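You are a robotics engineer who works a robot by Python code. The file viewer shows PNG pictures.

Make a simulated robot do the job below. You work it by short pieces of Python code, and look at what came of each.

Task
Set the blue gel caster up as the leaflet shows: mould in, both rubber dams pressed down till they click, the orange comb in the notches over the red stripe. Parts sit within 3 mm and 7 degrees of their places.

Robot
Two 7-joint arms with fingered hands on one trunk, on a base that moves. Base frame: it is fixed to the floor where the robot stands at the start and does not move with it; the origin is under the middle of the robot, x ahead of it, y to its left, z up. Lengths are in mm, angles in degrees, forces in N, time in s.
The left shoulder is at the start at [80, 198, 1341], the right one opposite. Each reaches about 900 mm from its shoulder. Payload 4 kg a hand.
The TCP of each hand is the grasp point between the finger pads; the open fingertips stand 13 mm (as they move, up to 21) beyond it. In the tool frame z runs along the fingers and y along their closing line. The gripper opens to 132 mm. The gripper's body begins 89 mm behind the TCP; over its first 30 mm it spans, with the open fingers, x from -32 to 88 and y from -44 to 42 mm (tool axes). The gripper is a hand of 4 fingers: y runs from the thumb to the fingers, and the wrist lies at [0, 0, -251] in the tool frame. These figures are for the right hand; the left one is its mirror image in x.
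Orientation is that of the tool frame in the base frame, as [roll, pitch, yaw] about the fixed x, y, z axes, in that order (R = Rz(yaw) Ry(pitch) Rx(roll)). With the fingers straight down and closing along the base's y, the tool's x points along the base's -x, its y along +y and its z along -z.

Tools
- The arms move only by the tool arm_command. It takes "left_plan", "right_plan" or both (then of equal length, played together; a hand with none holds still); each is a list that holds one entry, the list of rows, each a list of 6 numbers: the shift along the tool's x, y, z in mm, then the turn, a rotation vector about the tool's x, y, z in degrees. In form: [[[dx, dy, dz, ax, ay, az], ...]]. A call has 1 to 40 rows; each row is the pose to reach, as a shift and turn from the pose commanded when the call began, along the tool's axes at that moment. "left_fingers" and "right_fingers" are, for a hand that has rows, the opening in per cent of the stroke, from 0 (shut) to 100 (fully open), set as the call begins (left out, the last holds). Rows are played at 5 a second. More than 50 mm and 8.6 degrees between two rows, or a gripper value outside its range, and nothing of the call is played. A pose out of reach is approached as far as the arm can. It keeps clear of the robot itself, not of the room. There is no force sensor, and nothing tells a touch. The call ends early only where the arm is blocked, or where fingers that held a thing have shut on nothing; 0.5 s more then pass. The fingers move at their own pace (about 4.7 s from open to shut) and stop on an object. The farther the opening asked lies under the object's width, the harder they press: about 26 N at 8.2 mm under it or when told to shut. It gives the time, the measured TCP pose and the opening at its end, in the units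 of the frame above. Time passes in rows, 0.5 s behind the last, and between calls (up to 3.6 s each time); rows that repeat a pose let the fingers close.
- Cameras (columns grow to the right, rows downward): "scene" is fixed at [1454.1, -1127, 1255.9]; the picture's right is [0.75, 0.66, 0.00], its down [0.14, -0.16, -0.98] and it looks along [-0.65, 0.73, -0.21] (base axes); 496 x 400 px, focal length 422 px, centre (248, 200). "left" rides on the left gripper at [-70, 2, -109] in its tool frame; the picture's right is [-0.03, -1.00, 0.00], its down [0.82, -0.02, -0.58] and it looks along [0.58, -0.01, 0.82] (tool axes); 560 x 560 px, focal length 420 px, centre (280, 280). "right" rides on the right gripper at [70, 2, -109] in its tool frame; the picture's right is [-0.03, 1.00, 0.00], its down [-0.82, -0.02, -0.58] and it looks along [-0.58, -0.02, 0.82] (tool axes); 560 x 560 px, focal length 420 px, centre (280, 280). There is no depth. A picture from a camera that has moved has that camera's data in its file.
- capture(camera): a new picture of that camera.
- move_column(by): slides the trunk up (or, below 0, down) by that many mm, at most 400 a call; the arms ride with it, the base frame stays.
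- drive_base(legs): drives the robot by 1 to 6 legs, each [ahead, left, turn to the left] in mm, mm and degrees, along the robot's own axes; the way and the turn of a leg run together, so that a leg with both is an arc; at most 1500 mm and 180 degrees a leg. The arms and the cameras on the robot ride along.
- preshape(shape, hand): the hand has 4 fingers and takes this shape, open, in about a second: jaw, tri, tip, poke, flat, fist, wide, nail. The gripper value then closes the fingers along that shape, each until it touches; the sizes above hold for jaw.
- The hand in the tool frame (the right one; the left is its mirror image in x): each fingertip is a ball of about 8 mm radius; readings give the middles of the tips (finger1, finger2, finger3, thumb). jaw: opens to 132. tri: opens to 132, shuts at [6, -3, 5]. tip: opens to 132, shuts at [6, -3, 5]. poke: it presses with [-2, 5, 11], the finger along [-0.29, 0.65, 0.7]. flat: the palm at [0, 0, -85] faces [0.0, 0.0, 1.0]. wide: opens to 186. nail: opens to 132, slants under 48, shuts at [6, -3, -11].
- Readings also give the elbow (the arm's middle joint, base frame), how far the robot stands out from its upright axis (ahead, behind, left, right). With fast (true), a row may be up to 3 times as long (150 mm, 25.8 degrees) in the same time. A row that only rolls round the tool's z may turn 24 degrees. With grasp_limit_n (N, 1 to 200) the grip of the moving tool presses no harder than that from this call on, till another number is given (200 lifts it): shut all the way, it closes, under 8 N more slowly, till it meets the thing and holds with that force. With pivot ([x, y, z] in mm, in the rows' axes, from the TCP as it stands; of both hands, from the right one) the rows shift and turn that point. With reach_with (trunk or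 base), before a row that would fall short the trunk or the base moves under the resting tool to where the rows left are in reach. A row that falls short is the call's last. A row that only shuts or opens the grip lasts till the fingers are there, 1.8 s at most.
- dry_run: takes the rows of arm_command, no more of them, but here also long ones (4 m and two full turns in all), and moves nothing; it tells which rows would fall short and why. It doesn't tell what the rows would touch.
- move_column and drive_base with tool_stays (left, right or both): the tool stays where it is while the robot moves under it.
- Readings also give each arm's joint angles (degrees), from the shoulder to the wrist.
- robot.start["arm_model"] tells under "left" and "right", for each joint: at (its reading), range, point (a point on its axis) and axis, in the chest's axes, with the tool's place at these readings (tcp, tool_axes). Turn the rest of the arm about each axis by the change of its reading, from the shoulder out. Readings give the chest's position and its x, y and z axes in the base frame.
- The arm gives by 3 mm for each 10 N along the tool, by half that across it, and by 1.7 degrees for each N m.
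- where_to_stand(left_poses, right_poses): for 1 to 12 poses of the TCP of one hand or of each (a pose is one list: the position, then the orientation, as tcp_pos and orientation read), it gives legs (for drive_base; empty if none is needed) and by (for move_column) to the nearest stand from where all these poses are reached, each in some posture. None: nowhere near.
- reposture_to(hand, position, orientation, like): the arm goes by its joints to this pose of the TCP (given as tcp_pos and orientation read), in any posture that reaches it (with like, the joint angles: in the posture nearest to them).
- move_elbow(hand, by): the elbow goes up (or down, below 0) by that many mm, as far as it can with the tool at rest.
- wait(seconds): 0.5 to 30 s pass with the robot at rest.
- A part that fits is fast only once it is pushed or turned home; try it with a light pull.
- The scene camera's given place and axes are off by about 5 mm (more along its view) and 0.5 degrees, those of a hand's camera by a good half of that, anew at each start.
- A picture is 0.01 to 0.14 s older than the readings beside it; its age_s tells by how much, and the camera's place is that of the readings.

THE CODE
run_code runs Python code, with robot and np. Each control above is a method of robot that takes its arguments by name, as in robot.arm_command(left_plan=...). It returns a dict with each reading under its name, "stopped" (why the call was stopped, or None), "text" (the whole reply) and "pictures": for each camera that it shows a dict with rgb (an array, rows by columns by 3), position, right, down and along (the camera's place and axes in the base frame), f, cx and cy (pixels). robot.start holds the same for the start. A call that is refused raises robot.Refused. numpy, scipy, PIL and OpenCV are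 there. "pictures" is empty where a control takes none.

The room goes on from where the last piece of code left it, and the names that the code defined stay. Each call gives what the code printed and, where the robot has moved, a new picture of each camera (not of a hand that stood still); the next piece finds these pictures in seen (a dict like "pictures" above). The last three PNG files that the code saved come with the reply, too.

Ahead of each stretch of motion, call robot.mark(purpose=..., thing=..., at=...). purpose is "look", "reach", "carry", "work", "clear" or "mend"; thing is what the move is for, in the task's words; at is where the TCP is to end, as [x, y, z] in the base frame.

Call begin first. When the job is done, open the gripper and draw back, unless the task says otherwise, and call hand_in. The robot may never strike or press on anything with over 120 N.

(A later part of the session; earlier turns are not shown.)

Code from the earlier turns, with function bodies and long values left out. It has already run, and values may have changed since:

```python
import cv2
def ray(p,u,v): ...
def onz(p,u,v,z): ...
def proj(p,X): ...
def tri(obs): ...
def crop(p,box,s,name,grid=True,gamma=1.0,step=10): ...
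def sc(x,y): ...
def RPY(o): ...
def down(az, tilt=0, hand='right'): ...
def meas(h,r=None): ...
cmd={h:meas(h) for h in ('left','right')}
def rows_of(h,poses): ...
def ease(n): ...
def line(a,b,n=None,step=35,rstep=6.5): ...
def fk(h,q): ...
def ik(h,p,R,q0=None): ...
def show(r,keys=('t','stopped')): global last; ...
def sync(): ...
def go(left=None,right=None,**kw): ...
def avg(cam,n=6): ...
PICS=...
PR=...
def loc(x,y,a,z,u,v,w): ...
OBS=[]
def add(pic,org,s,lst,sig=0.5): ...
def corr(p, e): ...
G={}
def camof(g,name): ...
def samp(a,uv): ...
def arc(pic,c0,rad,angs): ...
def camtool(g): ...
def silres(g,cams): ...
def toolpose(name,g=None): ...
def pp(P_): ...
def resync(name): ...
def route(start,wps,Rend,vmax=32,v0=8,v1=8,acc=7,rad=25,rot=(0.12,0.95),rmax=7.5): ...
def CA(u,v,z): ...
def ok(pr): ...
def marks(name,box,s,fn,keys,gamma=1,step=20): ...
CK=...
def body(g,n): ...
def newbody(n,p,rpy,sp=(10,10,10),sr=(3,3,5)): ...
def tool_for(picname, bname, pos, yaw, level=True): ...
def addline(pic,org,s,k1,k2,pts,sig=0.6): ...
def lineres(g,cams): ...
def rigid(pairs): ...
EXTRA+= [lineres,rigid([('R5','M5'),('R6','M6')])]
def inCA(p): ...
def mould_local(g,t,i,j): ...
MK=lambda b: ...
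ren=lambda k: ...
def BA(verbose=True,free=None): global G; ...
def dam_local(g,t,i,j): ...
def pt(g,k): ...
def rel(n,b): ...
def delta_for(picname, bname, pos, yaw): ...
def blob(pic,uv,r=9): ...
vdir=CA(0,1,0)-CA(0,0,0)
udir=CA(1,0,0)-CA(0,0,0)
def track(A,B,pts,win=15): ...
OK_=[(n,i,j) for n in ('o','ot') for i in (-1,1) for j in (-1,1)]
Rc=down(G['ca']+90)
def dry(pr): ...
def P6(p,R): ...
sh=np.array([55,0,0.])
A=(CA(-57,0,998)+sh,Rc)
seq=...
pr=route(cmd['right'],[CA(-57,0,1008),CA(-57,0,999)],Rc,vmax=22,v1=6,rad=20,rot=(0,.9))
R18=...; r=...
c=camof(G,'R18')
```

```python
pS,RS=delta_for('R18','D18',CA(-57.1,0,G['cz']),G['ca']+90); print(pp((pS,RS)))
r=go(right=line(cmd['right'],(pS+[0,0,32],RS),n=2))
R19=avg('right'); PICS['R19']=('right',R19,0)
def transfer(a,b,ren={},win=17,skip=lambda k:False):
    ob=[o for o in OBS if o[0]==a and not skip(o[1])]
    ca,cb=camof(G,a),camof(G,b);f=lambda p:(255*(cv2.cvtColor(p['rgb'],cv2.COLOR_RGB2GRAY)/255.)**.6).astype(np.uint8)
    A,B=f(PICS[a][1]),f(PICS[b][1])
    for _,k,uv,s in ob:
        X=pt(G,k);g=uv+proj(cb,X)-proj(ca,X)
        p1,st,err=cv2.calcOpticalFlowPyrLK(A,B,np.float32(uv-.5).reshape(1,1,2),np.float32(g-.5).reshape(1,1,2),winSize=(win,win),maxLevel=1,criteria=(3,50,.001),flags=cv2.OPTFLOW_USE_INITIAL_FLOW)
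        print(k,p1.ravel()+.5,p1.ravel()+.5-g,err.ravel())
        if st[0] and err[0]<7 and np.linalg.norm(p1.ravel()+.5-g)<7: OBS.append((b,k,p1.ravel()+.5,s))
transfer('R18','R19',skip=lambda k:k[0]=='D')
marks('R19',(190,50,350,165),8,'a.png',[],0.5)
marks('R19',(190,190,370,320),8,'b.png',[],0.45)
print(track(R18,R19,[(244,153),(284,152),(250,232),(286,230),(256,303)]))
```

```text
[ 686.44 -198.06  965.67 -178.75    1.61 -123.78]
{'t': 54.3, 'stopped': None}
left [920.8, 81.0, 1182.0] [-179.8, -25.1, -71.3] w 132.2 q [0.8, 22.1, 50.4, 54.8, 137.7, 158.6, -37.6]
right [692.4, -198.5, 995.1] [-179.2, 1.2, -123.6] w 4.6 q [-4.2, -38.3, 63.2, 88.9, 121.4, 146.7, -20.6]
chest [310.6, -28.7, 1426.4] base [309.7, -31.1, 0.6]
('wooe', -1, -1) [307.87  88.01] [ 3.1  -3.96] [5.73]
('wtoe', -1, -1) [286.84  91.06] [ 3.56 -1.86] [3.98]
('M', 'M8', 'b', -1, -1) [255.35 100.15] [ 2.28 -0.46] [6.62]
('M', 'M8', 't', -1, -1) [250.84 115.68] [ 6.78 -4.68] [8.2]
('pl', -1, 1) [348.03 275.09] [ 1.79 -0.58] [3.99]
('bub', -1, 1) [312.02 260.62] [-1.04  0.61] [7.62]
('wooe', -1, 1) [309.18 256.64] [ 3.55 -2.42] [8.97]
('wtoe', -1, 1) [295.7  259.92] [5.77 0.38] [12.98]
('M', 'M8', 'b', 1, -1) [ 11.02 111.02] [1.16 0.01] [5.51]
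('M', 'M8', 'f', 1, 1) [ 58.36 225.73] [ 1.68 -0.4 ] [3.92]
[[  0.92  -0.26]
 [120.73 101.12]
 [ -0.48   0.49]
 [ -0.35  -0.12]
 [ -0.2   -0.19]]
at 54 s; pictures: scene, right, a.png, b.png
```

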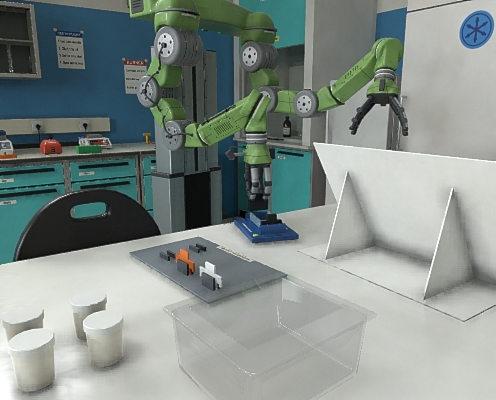

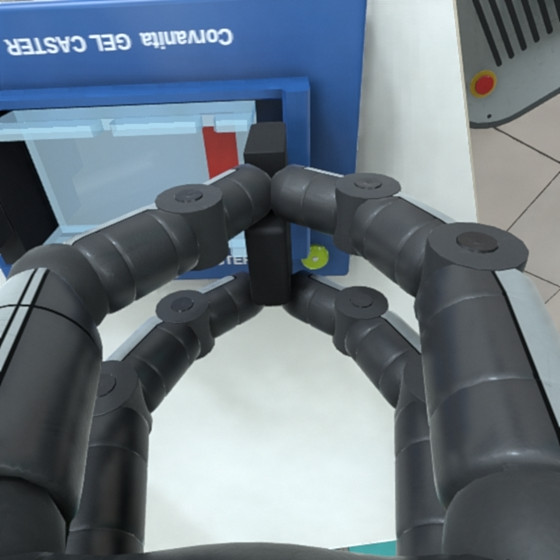

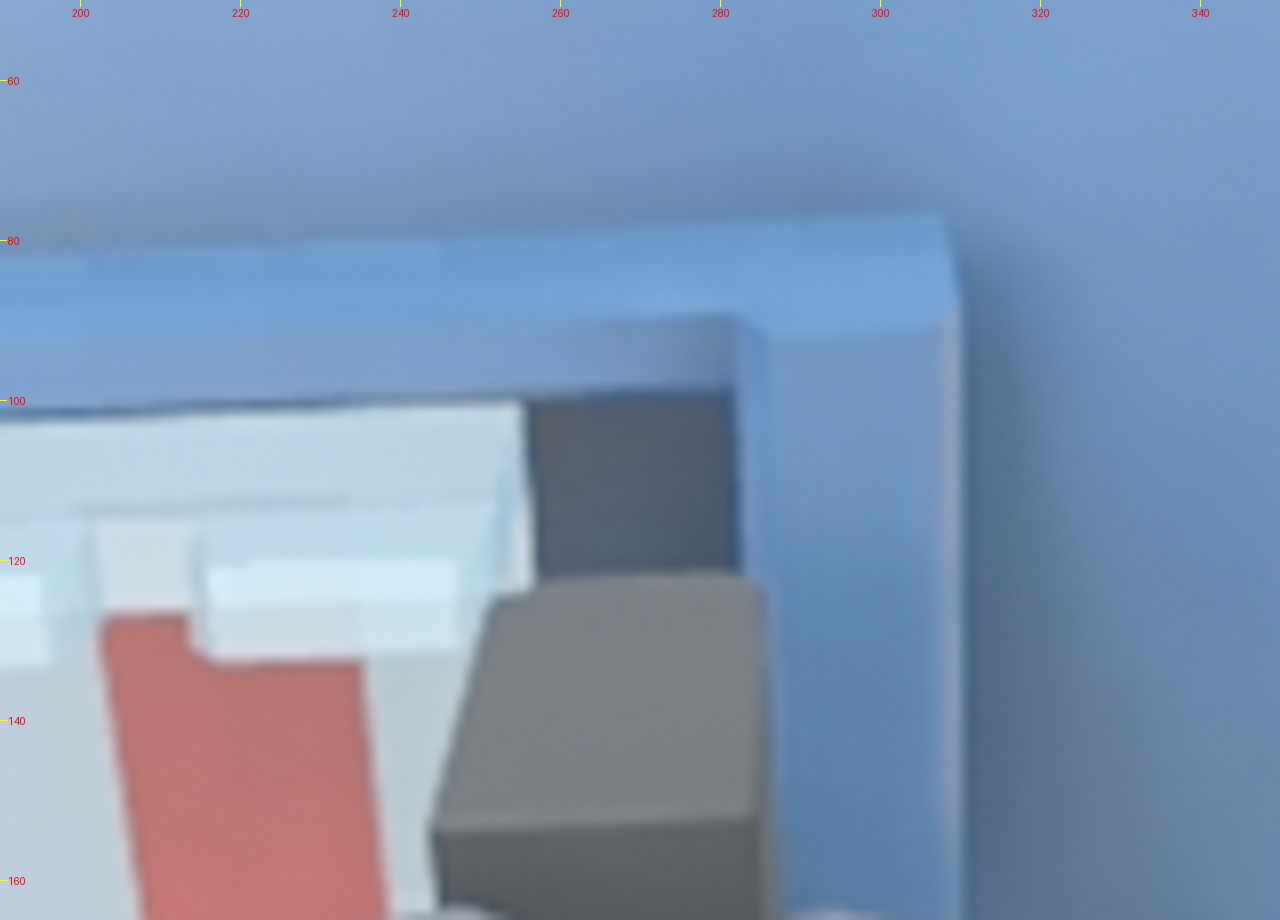

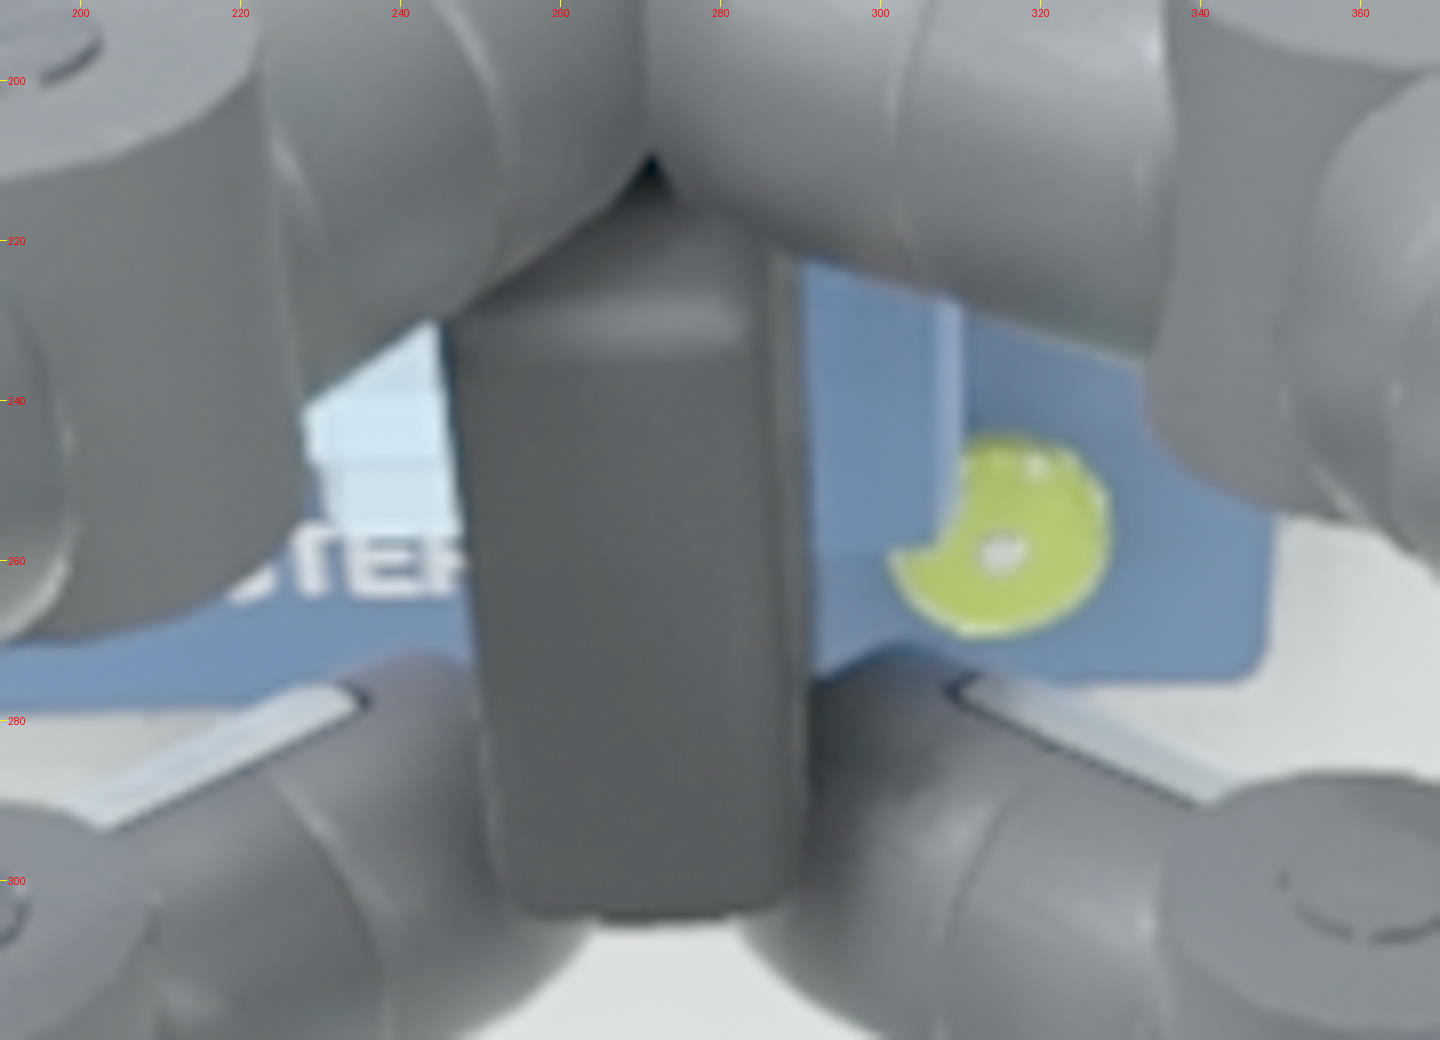

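```python
OBS[:]=[o for o in OBS if o[0]!='R19' or o[1] in [('M','M8','b',1,-1),('M','M8','f',1,1)]]
add('R19',(190,50),8,[(('wooe',-1,-1),(950,322)),(('wtoe',-1,-1),(770,335)),(('M','M8','b',-1,-1),(523,401)),(('M','M8','t',-1,-1),(458,557))],0.7)
addline('R19',(190,50),8,('M','M8','s',1,-1),('M','M8','s',1,1),[(101,650),(140,910)])
addline('R19',(190,50),8,('M','M8','s',-1,-1),('M','M8','s',-1,1),[(361,665),(388,910)])
add('R19',(190,190),8,[(('pl',-1,1),(1264,683)),(('bub',-1,1),(1001,555)),(('wooe',-1,1),(942,548))],0.6)
newbody('D19',CA(-57,0,948),[0,0,G['ca']+90],sr=(4,4,5))
OBS+=[('R19',('D','D19')+k[2:],uv,s) for p,k,uv,s in OBS if p=='R18' and k[0]=='D']
EXTRA.append(rigid([('R18','D18'),('R19','D19')]))
BA(free=['R18_*','D18*']); rel('R19','D19'); print(pp(toolpose('R19')),pp(cmd['right']))
```

```text
rms 0.5899431184974528
  out R11 ('wooe', 1, -1) [ 1.72 -0.18]
  out R12 ('wooe', 1, -1) [2.65 0.19]
  out R19 ('wooe', -1, -1) [-2.44  0.53]
D18X 698.97±0.22; D18Y -200.70±0.20; D18Z 949.34±0.43; D18r 1.29±0.25; D18p 1.57±0.22; D18w 58.38±0.29; D19X 693.10±0.23; D19Y -198.38±0.21; D19Z 948.14±0.45; D19r 0.02±0.24; D19p 0.03±0.22; D19w 57.54±0.29
R19 in tool [-0.66  0.14 45.7 ] [0.94 1.39 1.15] | in caster [-57.77   0.42  32.12] [0.02 0.03 0.26]
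[ 691.65 -199.53  993.81 -179.11    1.39 -123.59] [ 686.44 -198.06  997.67 -178.75    1.61 -123.78]
at 54 s; pictures: none, as the robot has not moved
```

```python
pS=pS+0.7*udir-0.4*vdir
r=go(right=[(pS+[0,0,z],RS) for z in (29.5,26,22,18,13.5,10)])
R20=avg('right'); PICS['R20']=('right',R20,0)
crop(R20,(170,80,380,330),5,'a.png',gamma=.5); print(pp(toolpose('R20')))
```

```text
{'t': 56.0, 'stopped': None}
left [920.9, 80.9, 1182.1] [-179.8, -25.1, -71.3] w 132.2 q [0.8, 22.1, 50.5, 54.8, 137.6, 158.6, -37.6]
right [691.8, -200.4, 973.4] [-179.1, 1.3, -123.6] w 3.8 q [-4.0, -36.0, 57.3, 90.2, 125.2, 141.7, -16.9]
chest [310.9, -28.8, 1426.4] base [309.7, -31.1, 0.6]
[ 692.2  -198.94  972.63 -179.      1.43 -123.64]
at 56 s; pictures: scene, right, a.png
```

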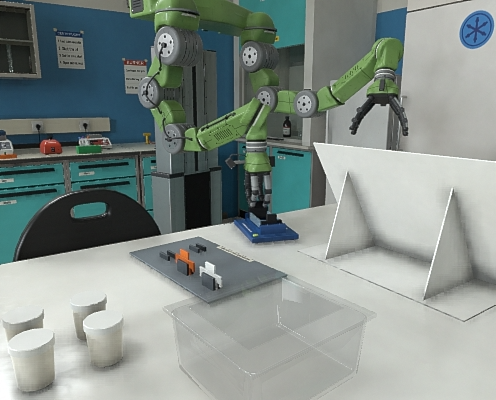

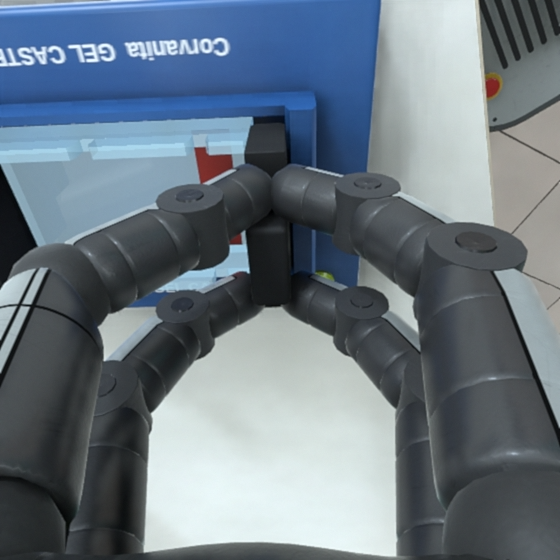

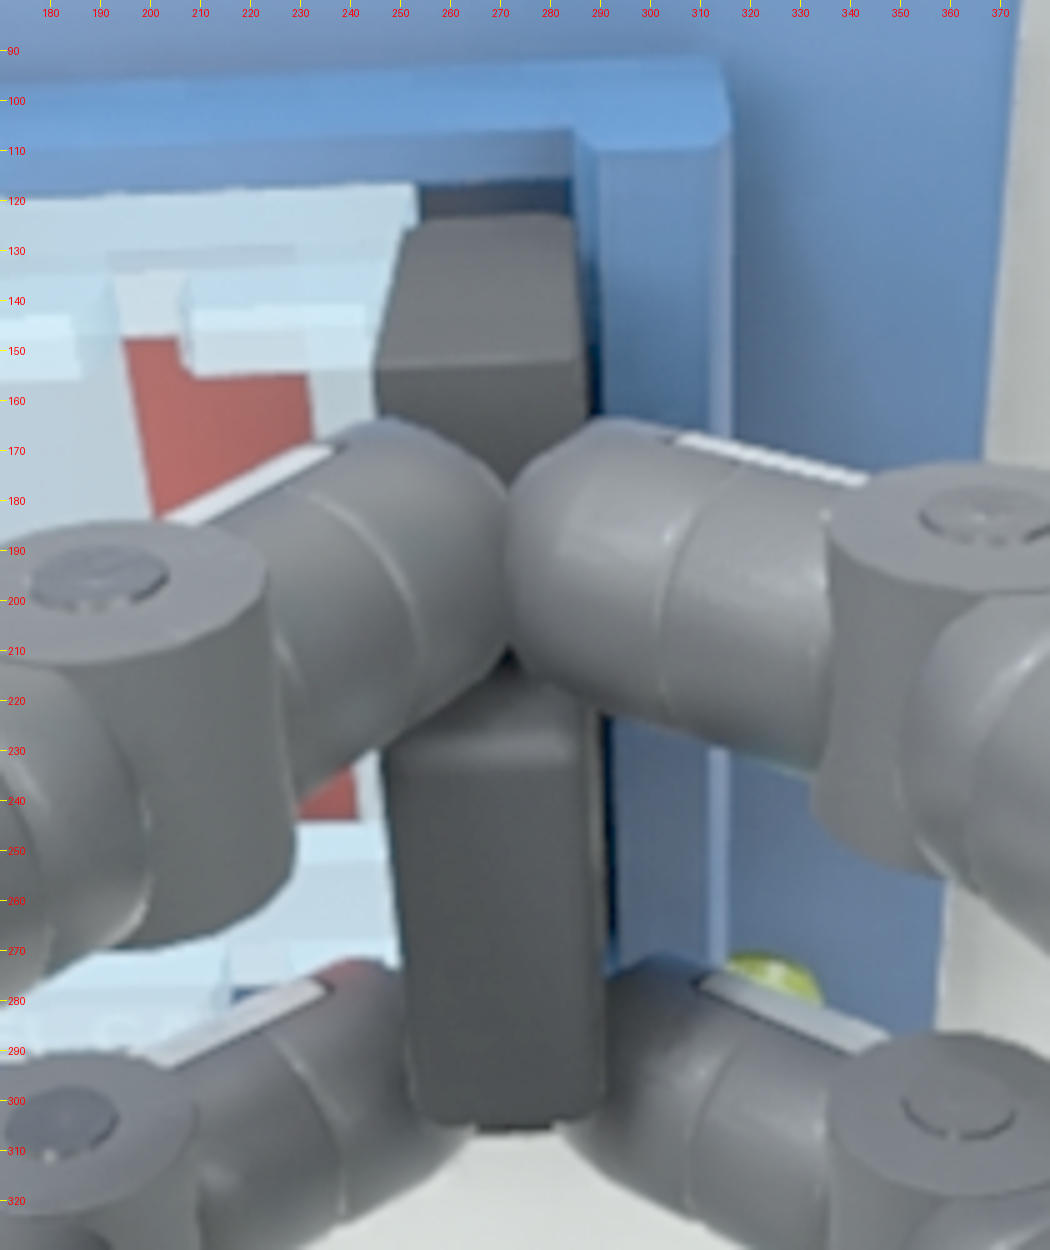

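```python
robot.mark(purpose='work',thing='rubber dam',at=[692,-199,961.5])
r=go(right=[(pS+[0,0,z],RS) for z in (6,2,-2,-5.5,-8.5)]); print(r['right_fingertips'])
R21=avg('right'); PICS['R21']=('right',R21,0); S21=avg('scene')
crop(R21,(170,80,380,330),5,'a.png',gamma=.5); print(pp(toolpose('R21')))
crop(S21,(225,180,305,250),12,'c.png',gamma=.6)
```

```text
{'t': 57.5, 'stopped': None}
left [920.2, 81.2, 1182.3] [-179.8, -25.1, -71.4] w 132.2 q [0.8, 22.3, 50.2, 54.8, 137.8, 158.4, -37.5]
right [691.6, -198.6, 960.7] [-178.6, 1.2, -123.5] w 4.9 q [-4.3, -34.5, 54.2, 90.5, 127.1, 138.6, -14.5]
chest [310.5, -27.6, 1426.7] base [309.7, -31.1, 0.6]
[[18.9, 7.2, 4.5], [-18.0, 8.7, 3.5], [-18.0, -9.0, 5.3], [19.9, -6.5, 3.8]]
[ 693.78 -199.47  960.79 -178.52    1.13 -123.47]
at 57 s; pictures: scene, right, a.png, c.png
```

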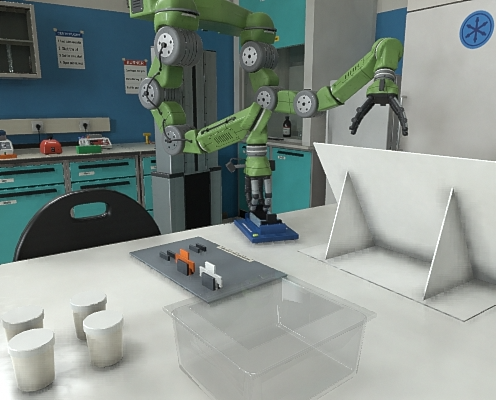

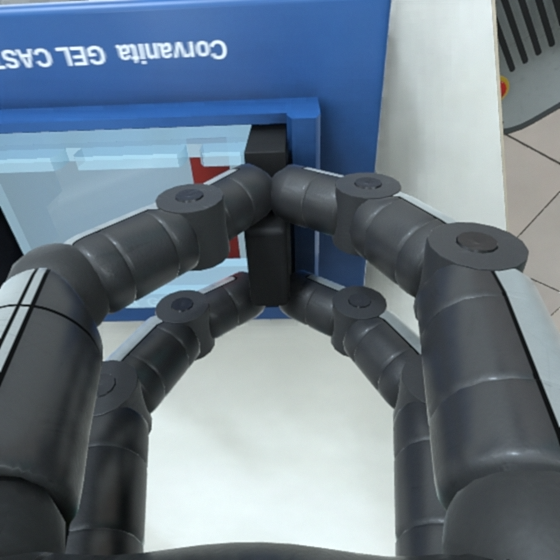

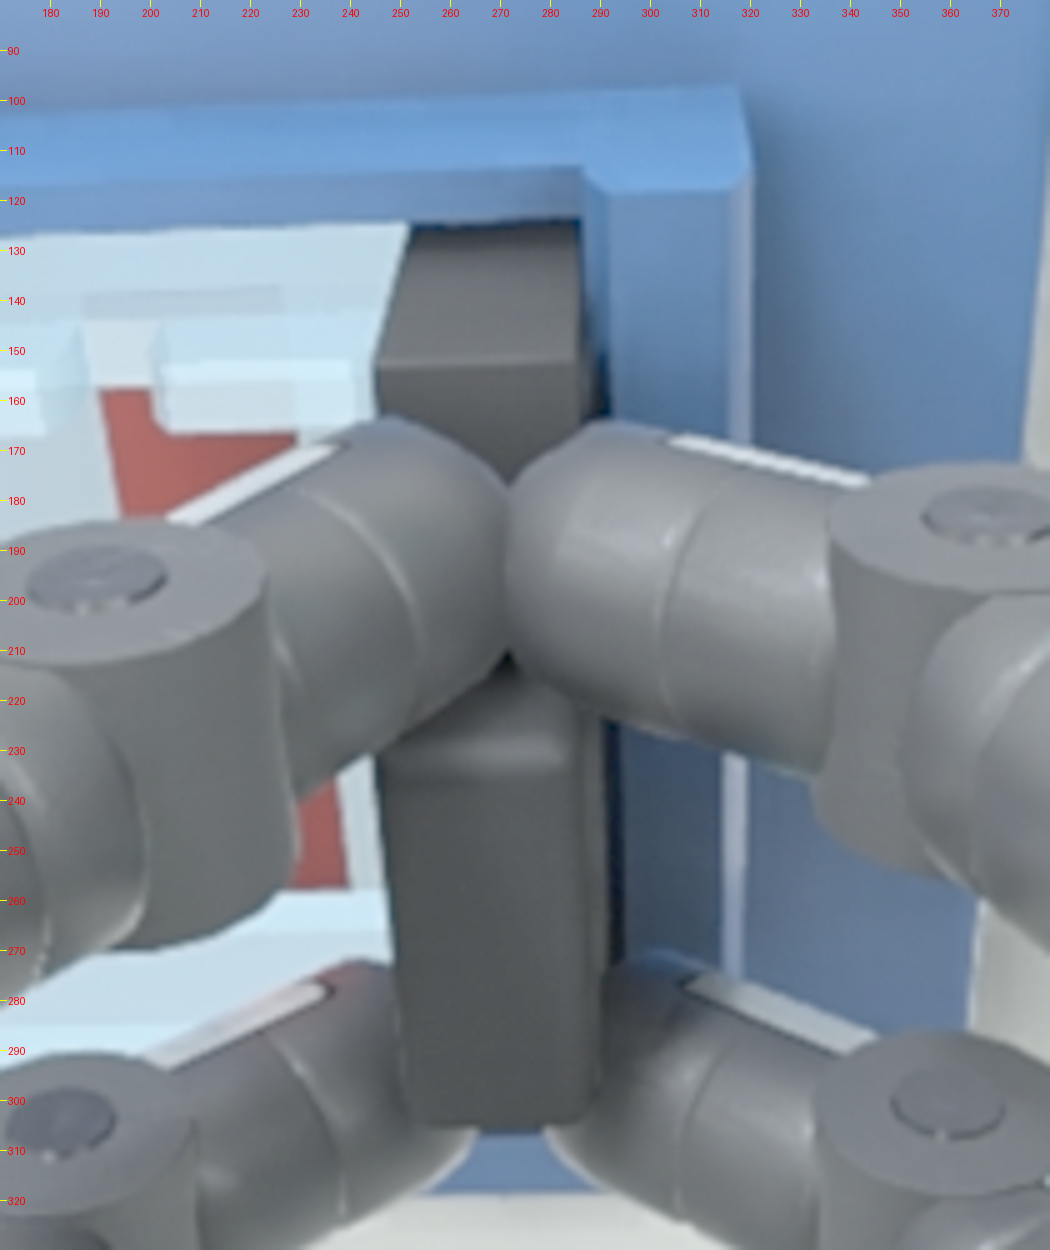

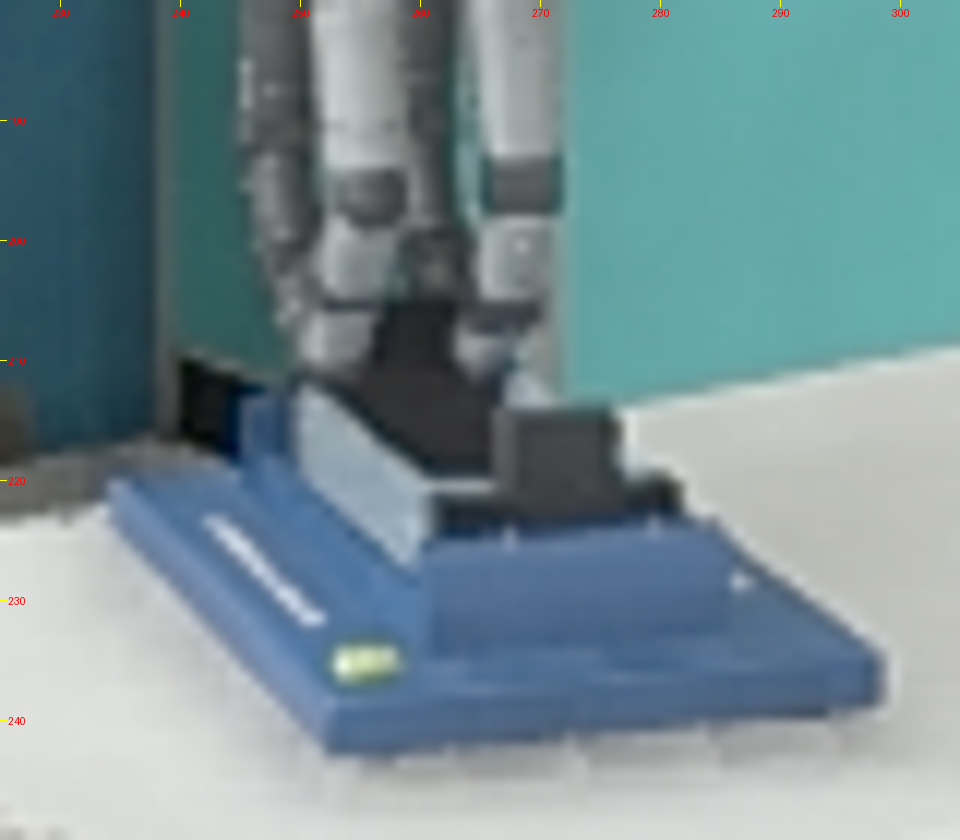

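```python
r=go(right=[(pS+[0,0,z],RS) for z in (-3.5,0,2.2)])
R22=avg('right'); PICS['R22']=('right',R22,0); S22=avg('scene')
crop(R22,(170,80,380,330),5,'a.png',gamma=.5); print(pp(toolpose('R22')))
crop(S22,(225,180,305,250),12,'c.png',gamma=.6)
print(track(R21,R22,[(220,50),(75,57),(15,60),(318,100),(190,158),(75,155),(240,257),(520,60)]))
print(track(S21,S22,[(235,221),(246,213),(253,241),(298,238),(264,207),(258,150)],win=9))
```

```text
{'t': 58.6, 'stopped': None}
left [920.8, 80.5, 1182.4] [-179.8, -25.1, -71.4] w 132.2 q [0.8, 22.1, 50.6, 54.8, 137.5, 158.7, -37.7]
right [690.5, -198.6, 964.2] [-179.1, 1.3, -123.5] w 3.9 q [-4.1, -35.3, 55.1, 90.6, 126.6, 139.8, -15.4]
chest [312.0, -29.5, 1425.2] base [309.7, -31.1, 0.6]
[ 691.39 -199.47  963.4  -179.14    1.34 -123.53]
[[-1.53 -0.02]
 [-0.29  1.42]
 [ 0.31  1.93]
 [-1.72 -1.43]
 [-0.44 -0.33]
 [ 0.22  0.8 ]
 [-0.22 -0.62]
 [-6.72 -0.41]]
[[-0.25 -0.17]
 [-0.66 -0.55]
 [-0.22 -0.29]
 [-0.59 -0.21]
 [-0.59 -0.77]
 [-1.16 -0.49]]
at 59 s; pictures: scene, a.png, c.png
```

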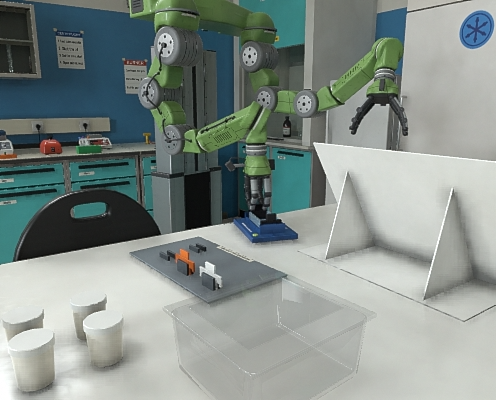

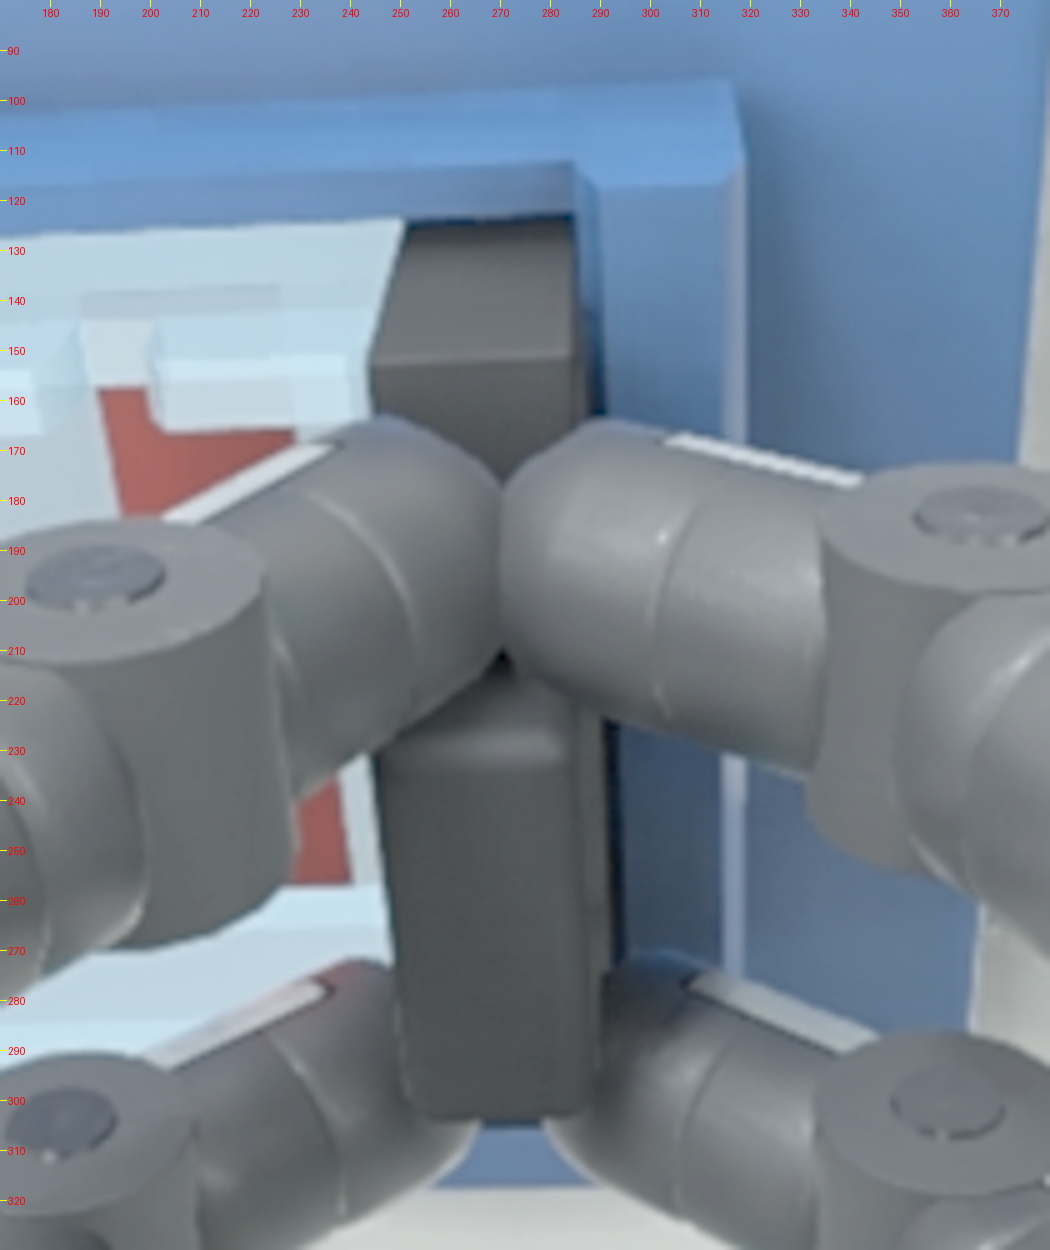

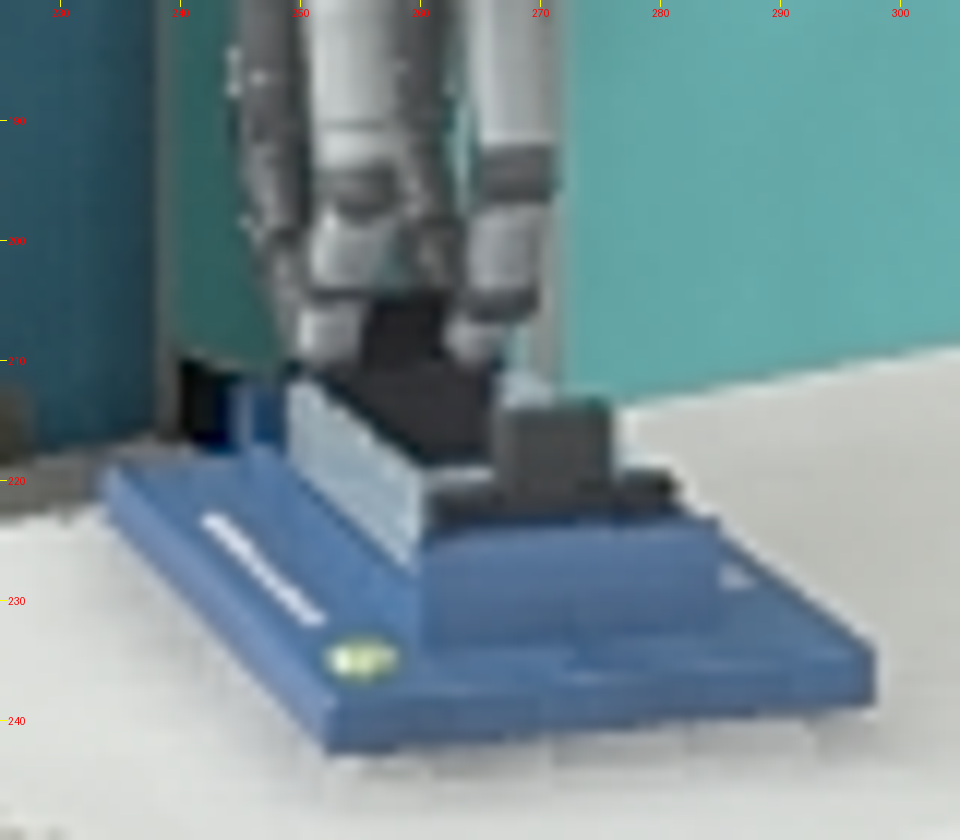

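```python
dR=RPY([-179.11,1.39,-123.59])*RPY([-178.75,1.61,-123.78]).inv(); dp=np.array([5.0,-1.0,-3.7])
cmd['right']=(cmd['right'][0]+dp,dR*cmd['right'][1]); pS=pS+dp; RS=dR*RS
add('R15',(215,290),8,[(('o',-1,-1),(227,316)),(('o',-1,1),(300,314)),(('ot',-1,-1),(239,775)),(('ot',-1,1),(312,773)),(('ot',1,-1),(277,1102)),(('ot',1,1),(343,1101))],0.6)
BA(free=['ox','oy','oa','oL','oT','oH','ol','oh'])
Ro=down(G['oa']+90); grip=np.array([G['ox'],G['oy'],G['zt']+42.5])-Ro.apply([18,0,5]); print(grip)
start=(pS+[0.7,0.5,-0.5],RS)
pr=route(start,[pS+[0,0,42],grip+[0,0,50],grip+[0,0,26]],Ro,vmax=34,v0=10,v1=8,rad=20,rot=(.1,.92)); print(len(pr))
if ok([start]+pr+[(grip,Ro)]):
    robot.mark(purpose='clear',thing='rubber dam',at=(pS+[0,0,40]).tolist())
    r=go(right=[start]*3,right_fingers=35); print(r['right_fingertips'])
    if r['right_gripper_width']>13:
        robot.mark(purpose='reach',thing='orange comb',at=grip.tolist())
        r=go(right=pr); print(r['right_fingertips'])
```

```text
rms 0.5854641635737129
  out R11 ('wooe', 1, -1) [ 1.72 -0.18]
  out R12 ('wooe', 1, -1) [2.65 0.19]
  out R19 ('wooe', -1, -1) [-2.44  0.53]
ox 808.60±0.29; oy -581.19±0.18; oa -9.90±0.25; oL 72.52±0.45; oT 4.15±0.21; oH 32.72±0.44; ol 30.64±0.43; oh 48.62±0.28
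[ 811.69 -563.46  953.56]
16
every row is in reach
{'t': 59.7, 'stopped': None}
left [922.0, 80.9, 1183.9] [-179.9, -25.1, -71.3] w 132.2 q [0.8, 22.2, 50.4, 54.8, 137.7, 158.6, -37.6]
right [692.8, -200.1, 963.8] [-179.0, 1.3, -123.5] w 36.5 q [-4.2, -34.7, 54.8, 90.3, 126.8, 139.6, -15.2]
chest [312.0, -29.1, 1425.3] base [309.7, -31.1, 0.6]
[[17.7, 26.2, 5.2], [-18.5, 25.8, 4.6], [-17.8, -24.4, 5.3], [17.6, -26.9, 5.3]]
{'t': 63.5, 'stopped': None}
left [921.8, 78.5, 1182.5] [-179.8, -25.1, -71.4] w 132.2 q [0.8, 21.9, 50.8, 54.9, 137.5, 158.8, -37.8]
right [811.0, -563.8, 980.6] [179.9, 0.3, -100.2] w 46.9 q [39.6, 22.5, 40.3, 35.4, 138.4, 121.6, -70.8]
chest [311.8, -28.8, 1426.1] base [309.7, -31.1, 0.6]
[[18.5, 31.1, 5.3], [-18.0, 31.3, 5.2], [-18.0, -30.8, 4.9], [18.4, -30.5, 4.1]]
at 63 s; pictures: scene, right
```

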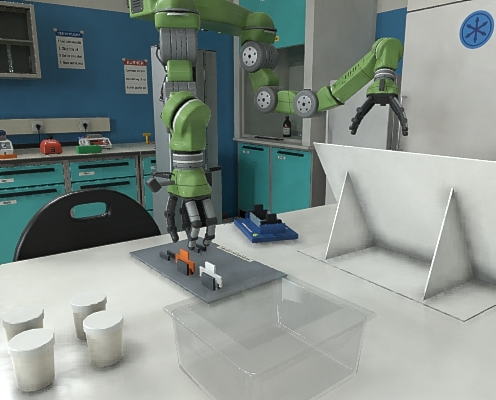

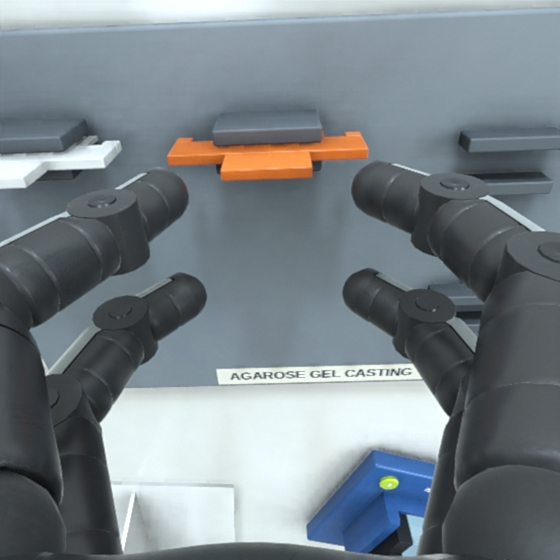

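```python
R23=avg('right'); PICS['R23']=('right',R23,0); S23=avg('scene')
marks('R23',(155,100,385,200),8,'a.png',OK_,1.0,step=10)
crop(S23,(160,225,240,295),13,'c.png',gamma=.7)
c=camof(G,'R23');print(proj(c,pt(G,('bub',1,-1))),blob(R23,(389,483),4))
```

```text
a.png ('o', -1, -1) 1716 349
a.png ('o', -1, 1) 1707 442
a.png ('o', 1, -1) 88 407
a.png ('o', 1, 1) 106 497
a.png ('ot', -1, -1) 1267 492
a.png ('ot', -1, 1) 1266 590
a.png ('ot', 1, -1) 514 518
a.png ('ot', 1, 1) 526 615
[387.19 482.29] (np.float64(389.3), np.float64(485.5))
at 63 s; pictures: a.png, c.png
```

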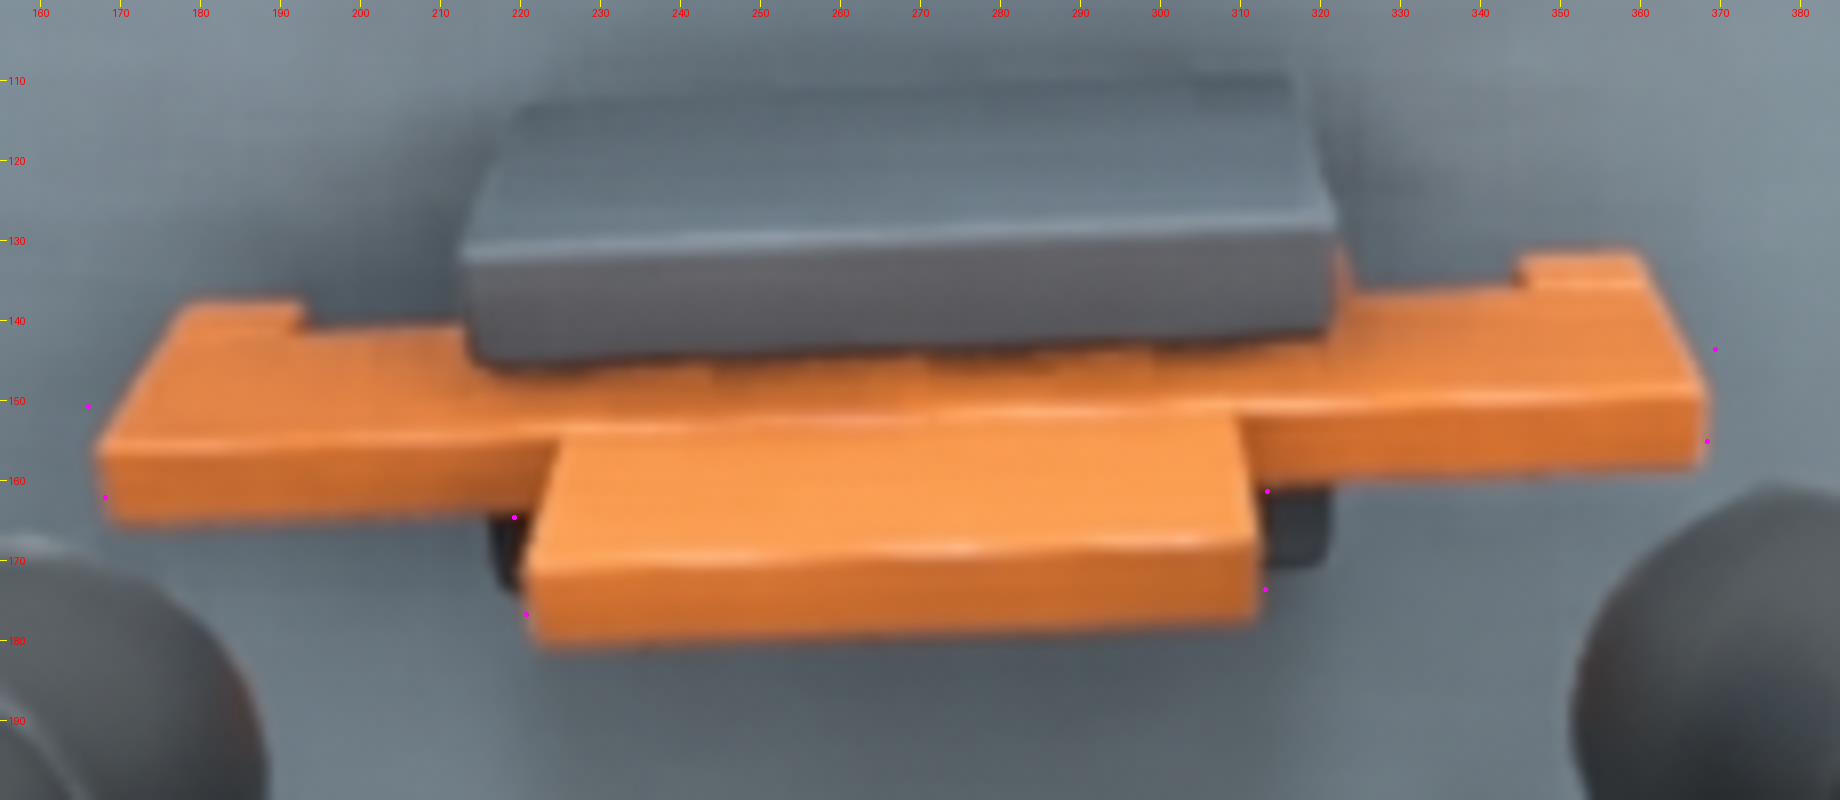

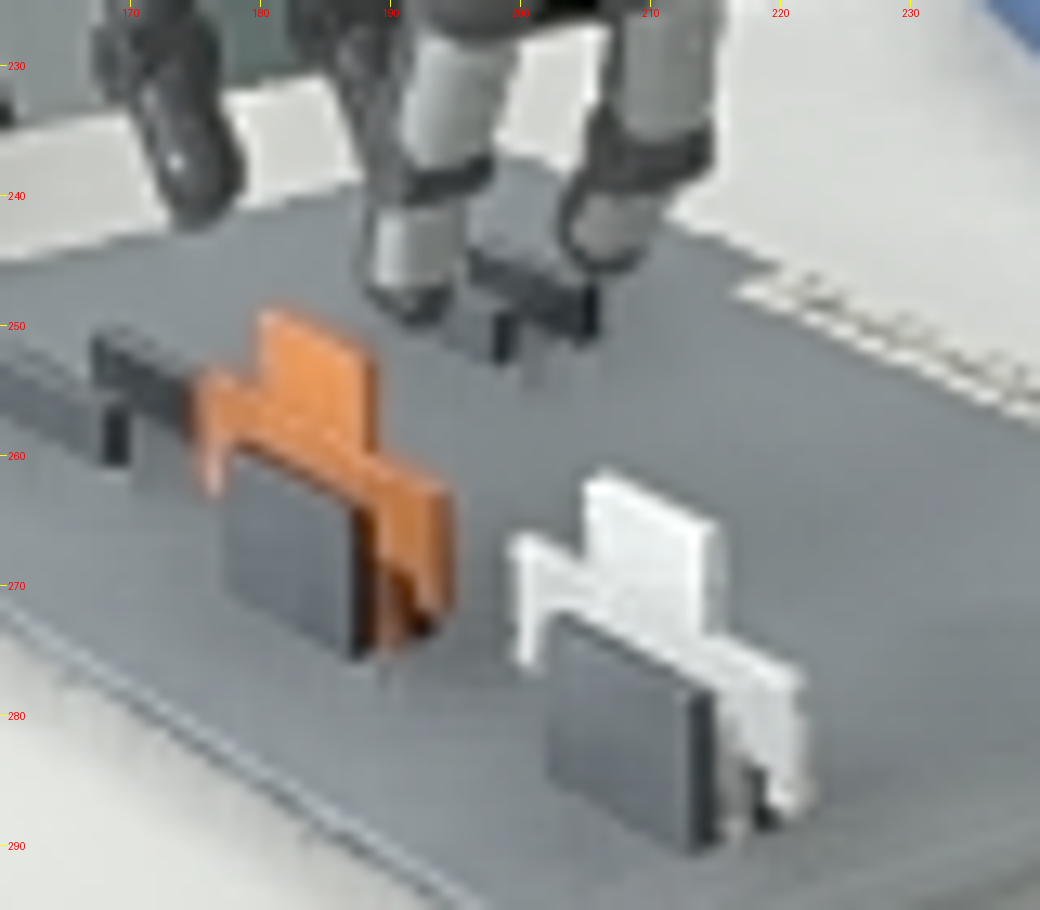

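```python
_pt2=pt
PR.update({'ez':(14,4),'bz':(19,4),'ei':(30,3)})
def comb_local(g,t,i,j):
    T=j*g['oT']/2
    return np.array({'bar':(i*g['oL']/2,T,g['oH']),'tab':(i*g['ol']/2,T,g['oh']),'root':(i*g['ol']/2,T,g['oH']),'eo':(i*g['oL']/2,T,g['ez']),'ei':(i*g['ei'],T,g['ez']),'er':(i*g['ei'],T,g['bz'])}[t])
def pt(g,k):
    if k[0]=='O':
        p,R=body(g,k[1]); return p+R.apply(comb_local(g,*k[2:]))
    if k[0]=='oo': return loc(g['ox'],g['oy'],g['oa'],g['zt'],*comb_local(g,*k[1:]))
    return _pt2(g,k)
add('R23',(155,100),8,[(('oo',)+k,v) for k,v in [(('bar',1,-1),(93,447)),(('bar',1,1),(108,527)),(('bar',-1,-1),(1712,390)),(('bar',-1,1),(1704,468)),(('tab',1,-1),(521,567)),(('tab',1,1),(533,650)),(('tab',-1,-1),(1262,540)),(('tab',-1,1),(1259,624)),
 (('root',1,-1),(560,432)),(('root',-1,-1),(1239,408)),(('eo',1,-1),(182,303)),(('eo',-1,-1),(1636,251)),(('ei',1,-1),(308,299)),(('ei',-1,-1),(1515,255)),(('er',1,-1),(296,334)),(('er',-1,-1),(1527,288))]],0.6)
add('R15',(215,290),8,[(('oo','eo',-1,-1),(247,104)),(('oo','eo',-1,1),(314,103))],0.6)
add('R3',(0,0),6,[(('oo','eo',1,1),(400,1037)),(('oo','ei',1,1),(371,955)),(('oo','er',1,1),(332,957))],0.8)
add('R23',(0,0),1,[(('bub',1,-1),(389.0,484.3))],1.5)
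BA(free=['ox','oy','oa','oL','oT','oH','ol','oh'])
p,R=toolpose('R23');print(pp((p,R)),pp(cmd['right']))
Ro=down(G['oa']+90); grip=np.array([G['ox'],G['oy'],G['zt']+42.3])-Ro.apply([18.2,0,5])
tgt=cmd['right'][0]+grip-p-[0,0,0.5]; print(grip,tgt)
r=go(right=route(cmd['right'],[tgt],Ro,vmax=12,v1=6),right_fingers=31)
R24=avg('right'); PICS['R24']=('right',R24,0)
marks('R24',(125,120,415,240),6,'a.png',OK_,1.0,step=10)
```

```text
rms 0.6057506539756737
  out R11 ('wooe', 1, -1) [ 1.72 -0.18]
  out R12 ('wooe', 1, -1) [2.65 0.19]
  out R19 ('wooe', -1, -1) [-2.44  0.53]
  out R3 ('oo', 'er', 1, 1) [1.13 2.01]
ox 808.62±0.18; oy -581.22±0.13; oa -9.87±0.12; oL 72.22±0.21; oT 3.84±0.12; oH 32.70±0.26; ol 30.25±0.18; oh 48.68±0.21; ez 12.58±0.33; bz 17.28±0.51; ei 29.81±0.14
[ 810.31 -565.52  980.63  179.9     0.17 -100.18] [ 811.69 -563.46  979.56 -180.      0.    -99.9 ]
[ 811.74 -563.29  953.36] [ 813.12 -561.23  951.79]
{'t': 64.7, 'stopped': None}
left [921.7, 78.6, 1182.6] [-179.8, -25.1, -71.4] w 132.2 q [0.8, 21.9, 50.7, 54.9, 137.5, 158.8, -37.7]
right [811.7, -561.3, 954.2] [-179.9, 0.0, -100.0] w 42.0 q [39.3, 23.2, 36.1, 35.8, 141.2, 116.4, -67.5]
chest [311.4, -28.4, 1426.1] base [309.7, -31.1, 0.6]
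a.png ('o', -1, -1) 1593 254
a.png ('o', -1, 1) 1584 328
a.png ('o', 1, -1) 145 303
a.png ('o', 1, 1) 161 375
a.png ('ot', -1, -1) 1196 396
a.png ('ot', -1, 1) 1194 475
a.png ('ot', 1, -1) 520 418
a.png ('ot', 1, 1) 530 497
at 65 s; pictures: scene, right, a.png
```

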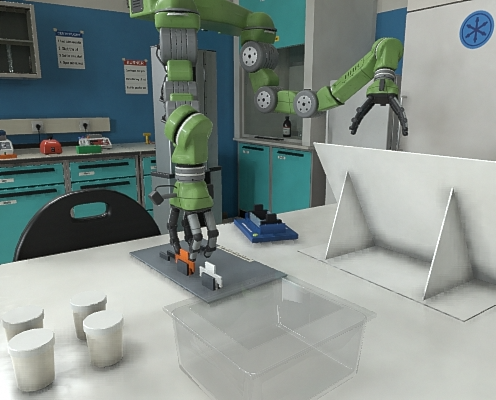

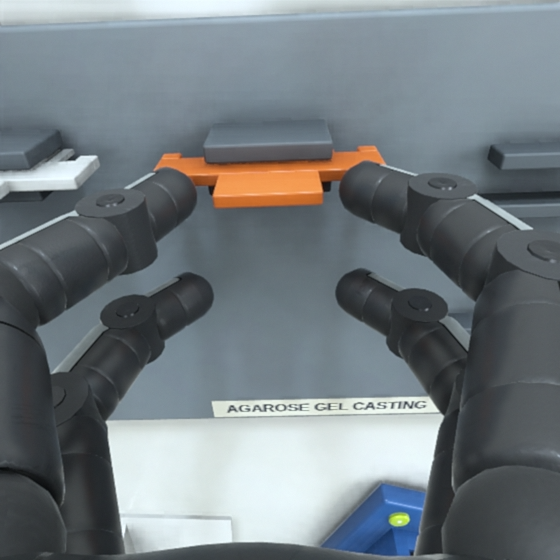

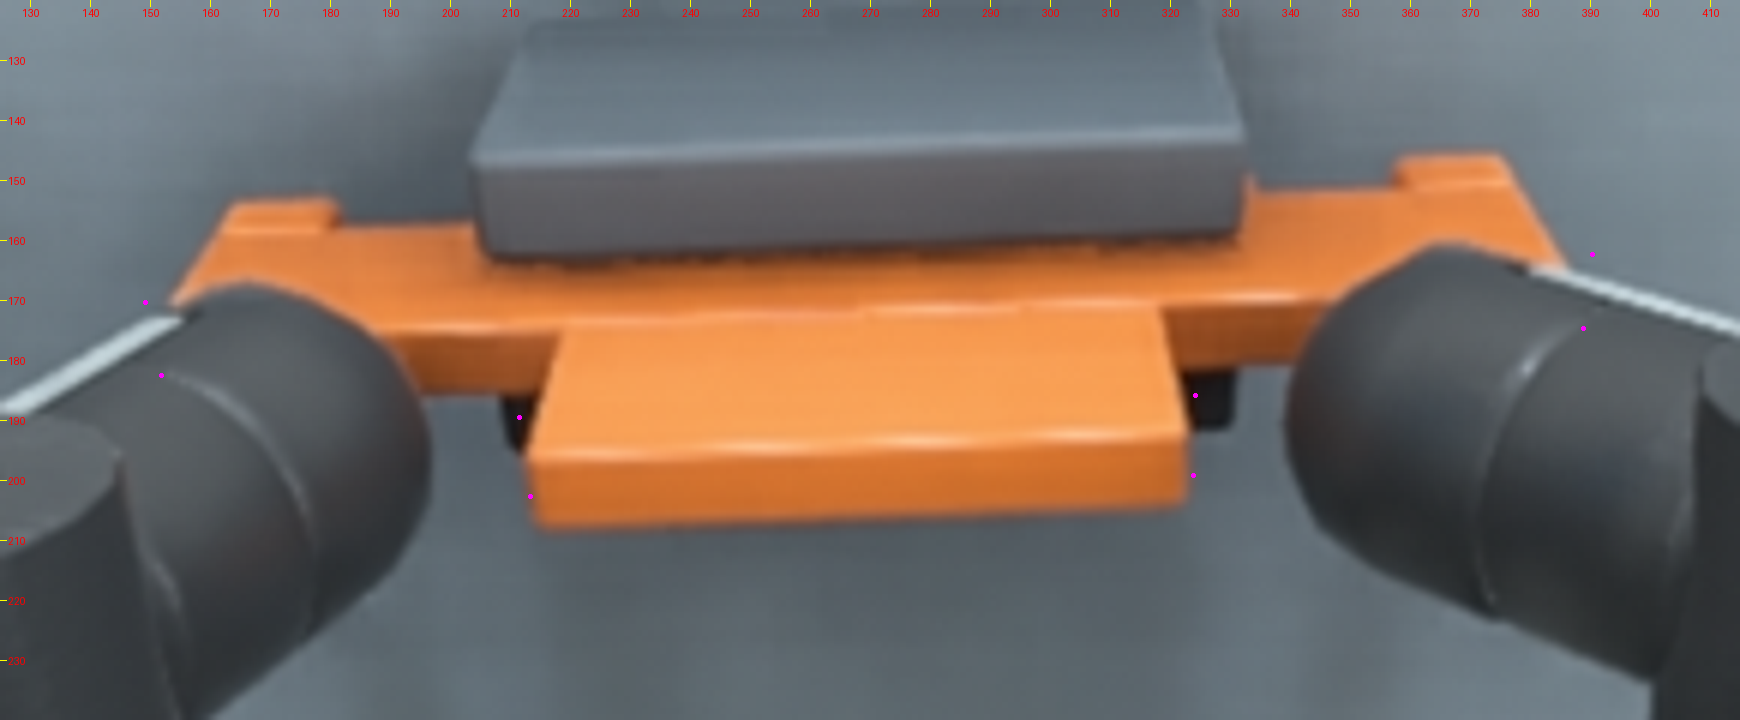

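```python
add('R24',(125,120),6,[(('oo',)+k,v) for k,v in [(('tab',1,-1),(523,456)),(('tab',1,1),(535,531)),(('tab',-1,-1),(1191,433)),(('tab',-1,1),(1188,507)),(('root',1,-1),(563,323)),(('root',-1,-1),(1161,303)),(('eo',1,-1),(230,202)),(('eo',-1,-1),(1503,153)),(('ei',1,-1),(338,198)),(('ei',-1,-1),(1395,157))]],0.6)
BA(free=[]); p,R=toolpose('R24'); X=R.inv().apply(np.array([G['ox'],G['oy'],G['zt']+42.3])-p); print(X)
p0,R_=cmd['right']
r=go(right=[(p0+R_.apply(np.clip(X-[18.1,0,5],-1,1)*[1,0,1]),R_)]*4,right_fingers=16,grasp_limit_n=8); print(r['right_fingertips'])
```

```text
rms 0.6155159738958125
  out R11 ('wooe', 1, -1) [ 1.72 -0.18]
  out R12 ('wooe', 1, -1) [2.65 0.19]
  out R19 ('wooe', -1, -1) [-2.44  0.53]
  out R3 ('oo', 'er', 1, 1) [1.13 2.01]

[18.76 -0.1   5.5 ]
{'t': 66.5, 'stopped': None}
left [921.7, 78.6, 1182.6] [-179.8, -25.1, -71.4] w 132.2 q [0.8, 21.9, 50.7, 54.9, 137.5, 158.8, -37.7]
right [811.0, -561.8, 953.1] [-179.8, -0.1, -100.0] w 24.0 q [39.4, 23.0, 36.1, 36.0, 141.3, 116.2, -67.5]
chest [311.5, -28.4, 1426.1] base [309.7, -31.1, 0.6]
[[18.1, 20.3, 4.6], [-17.5, 7.6, 0.8], [-18.6, -7.6, 0.4], [18.0, -20.5, 4.1]]
at 67 s; pictures: scene, right
```

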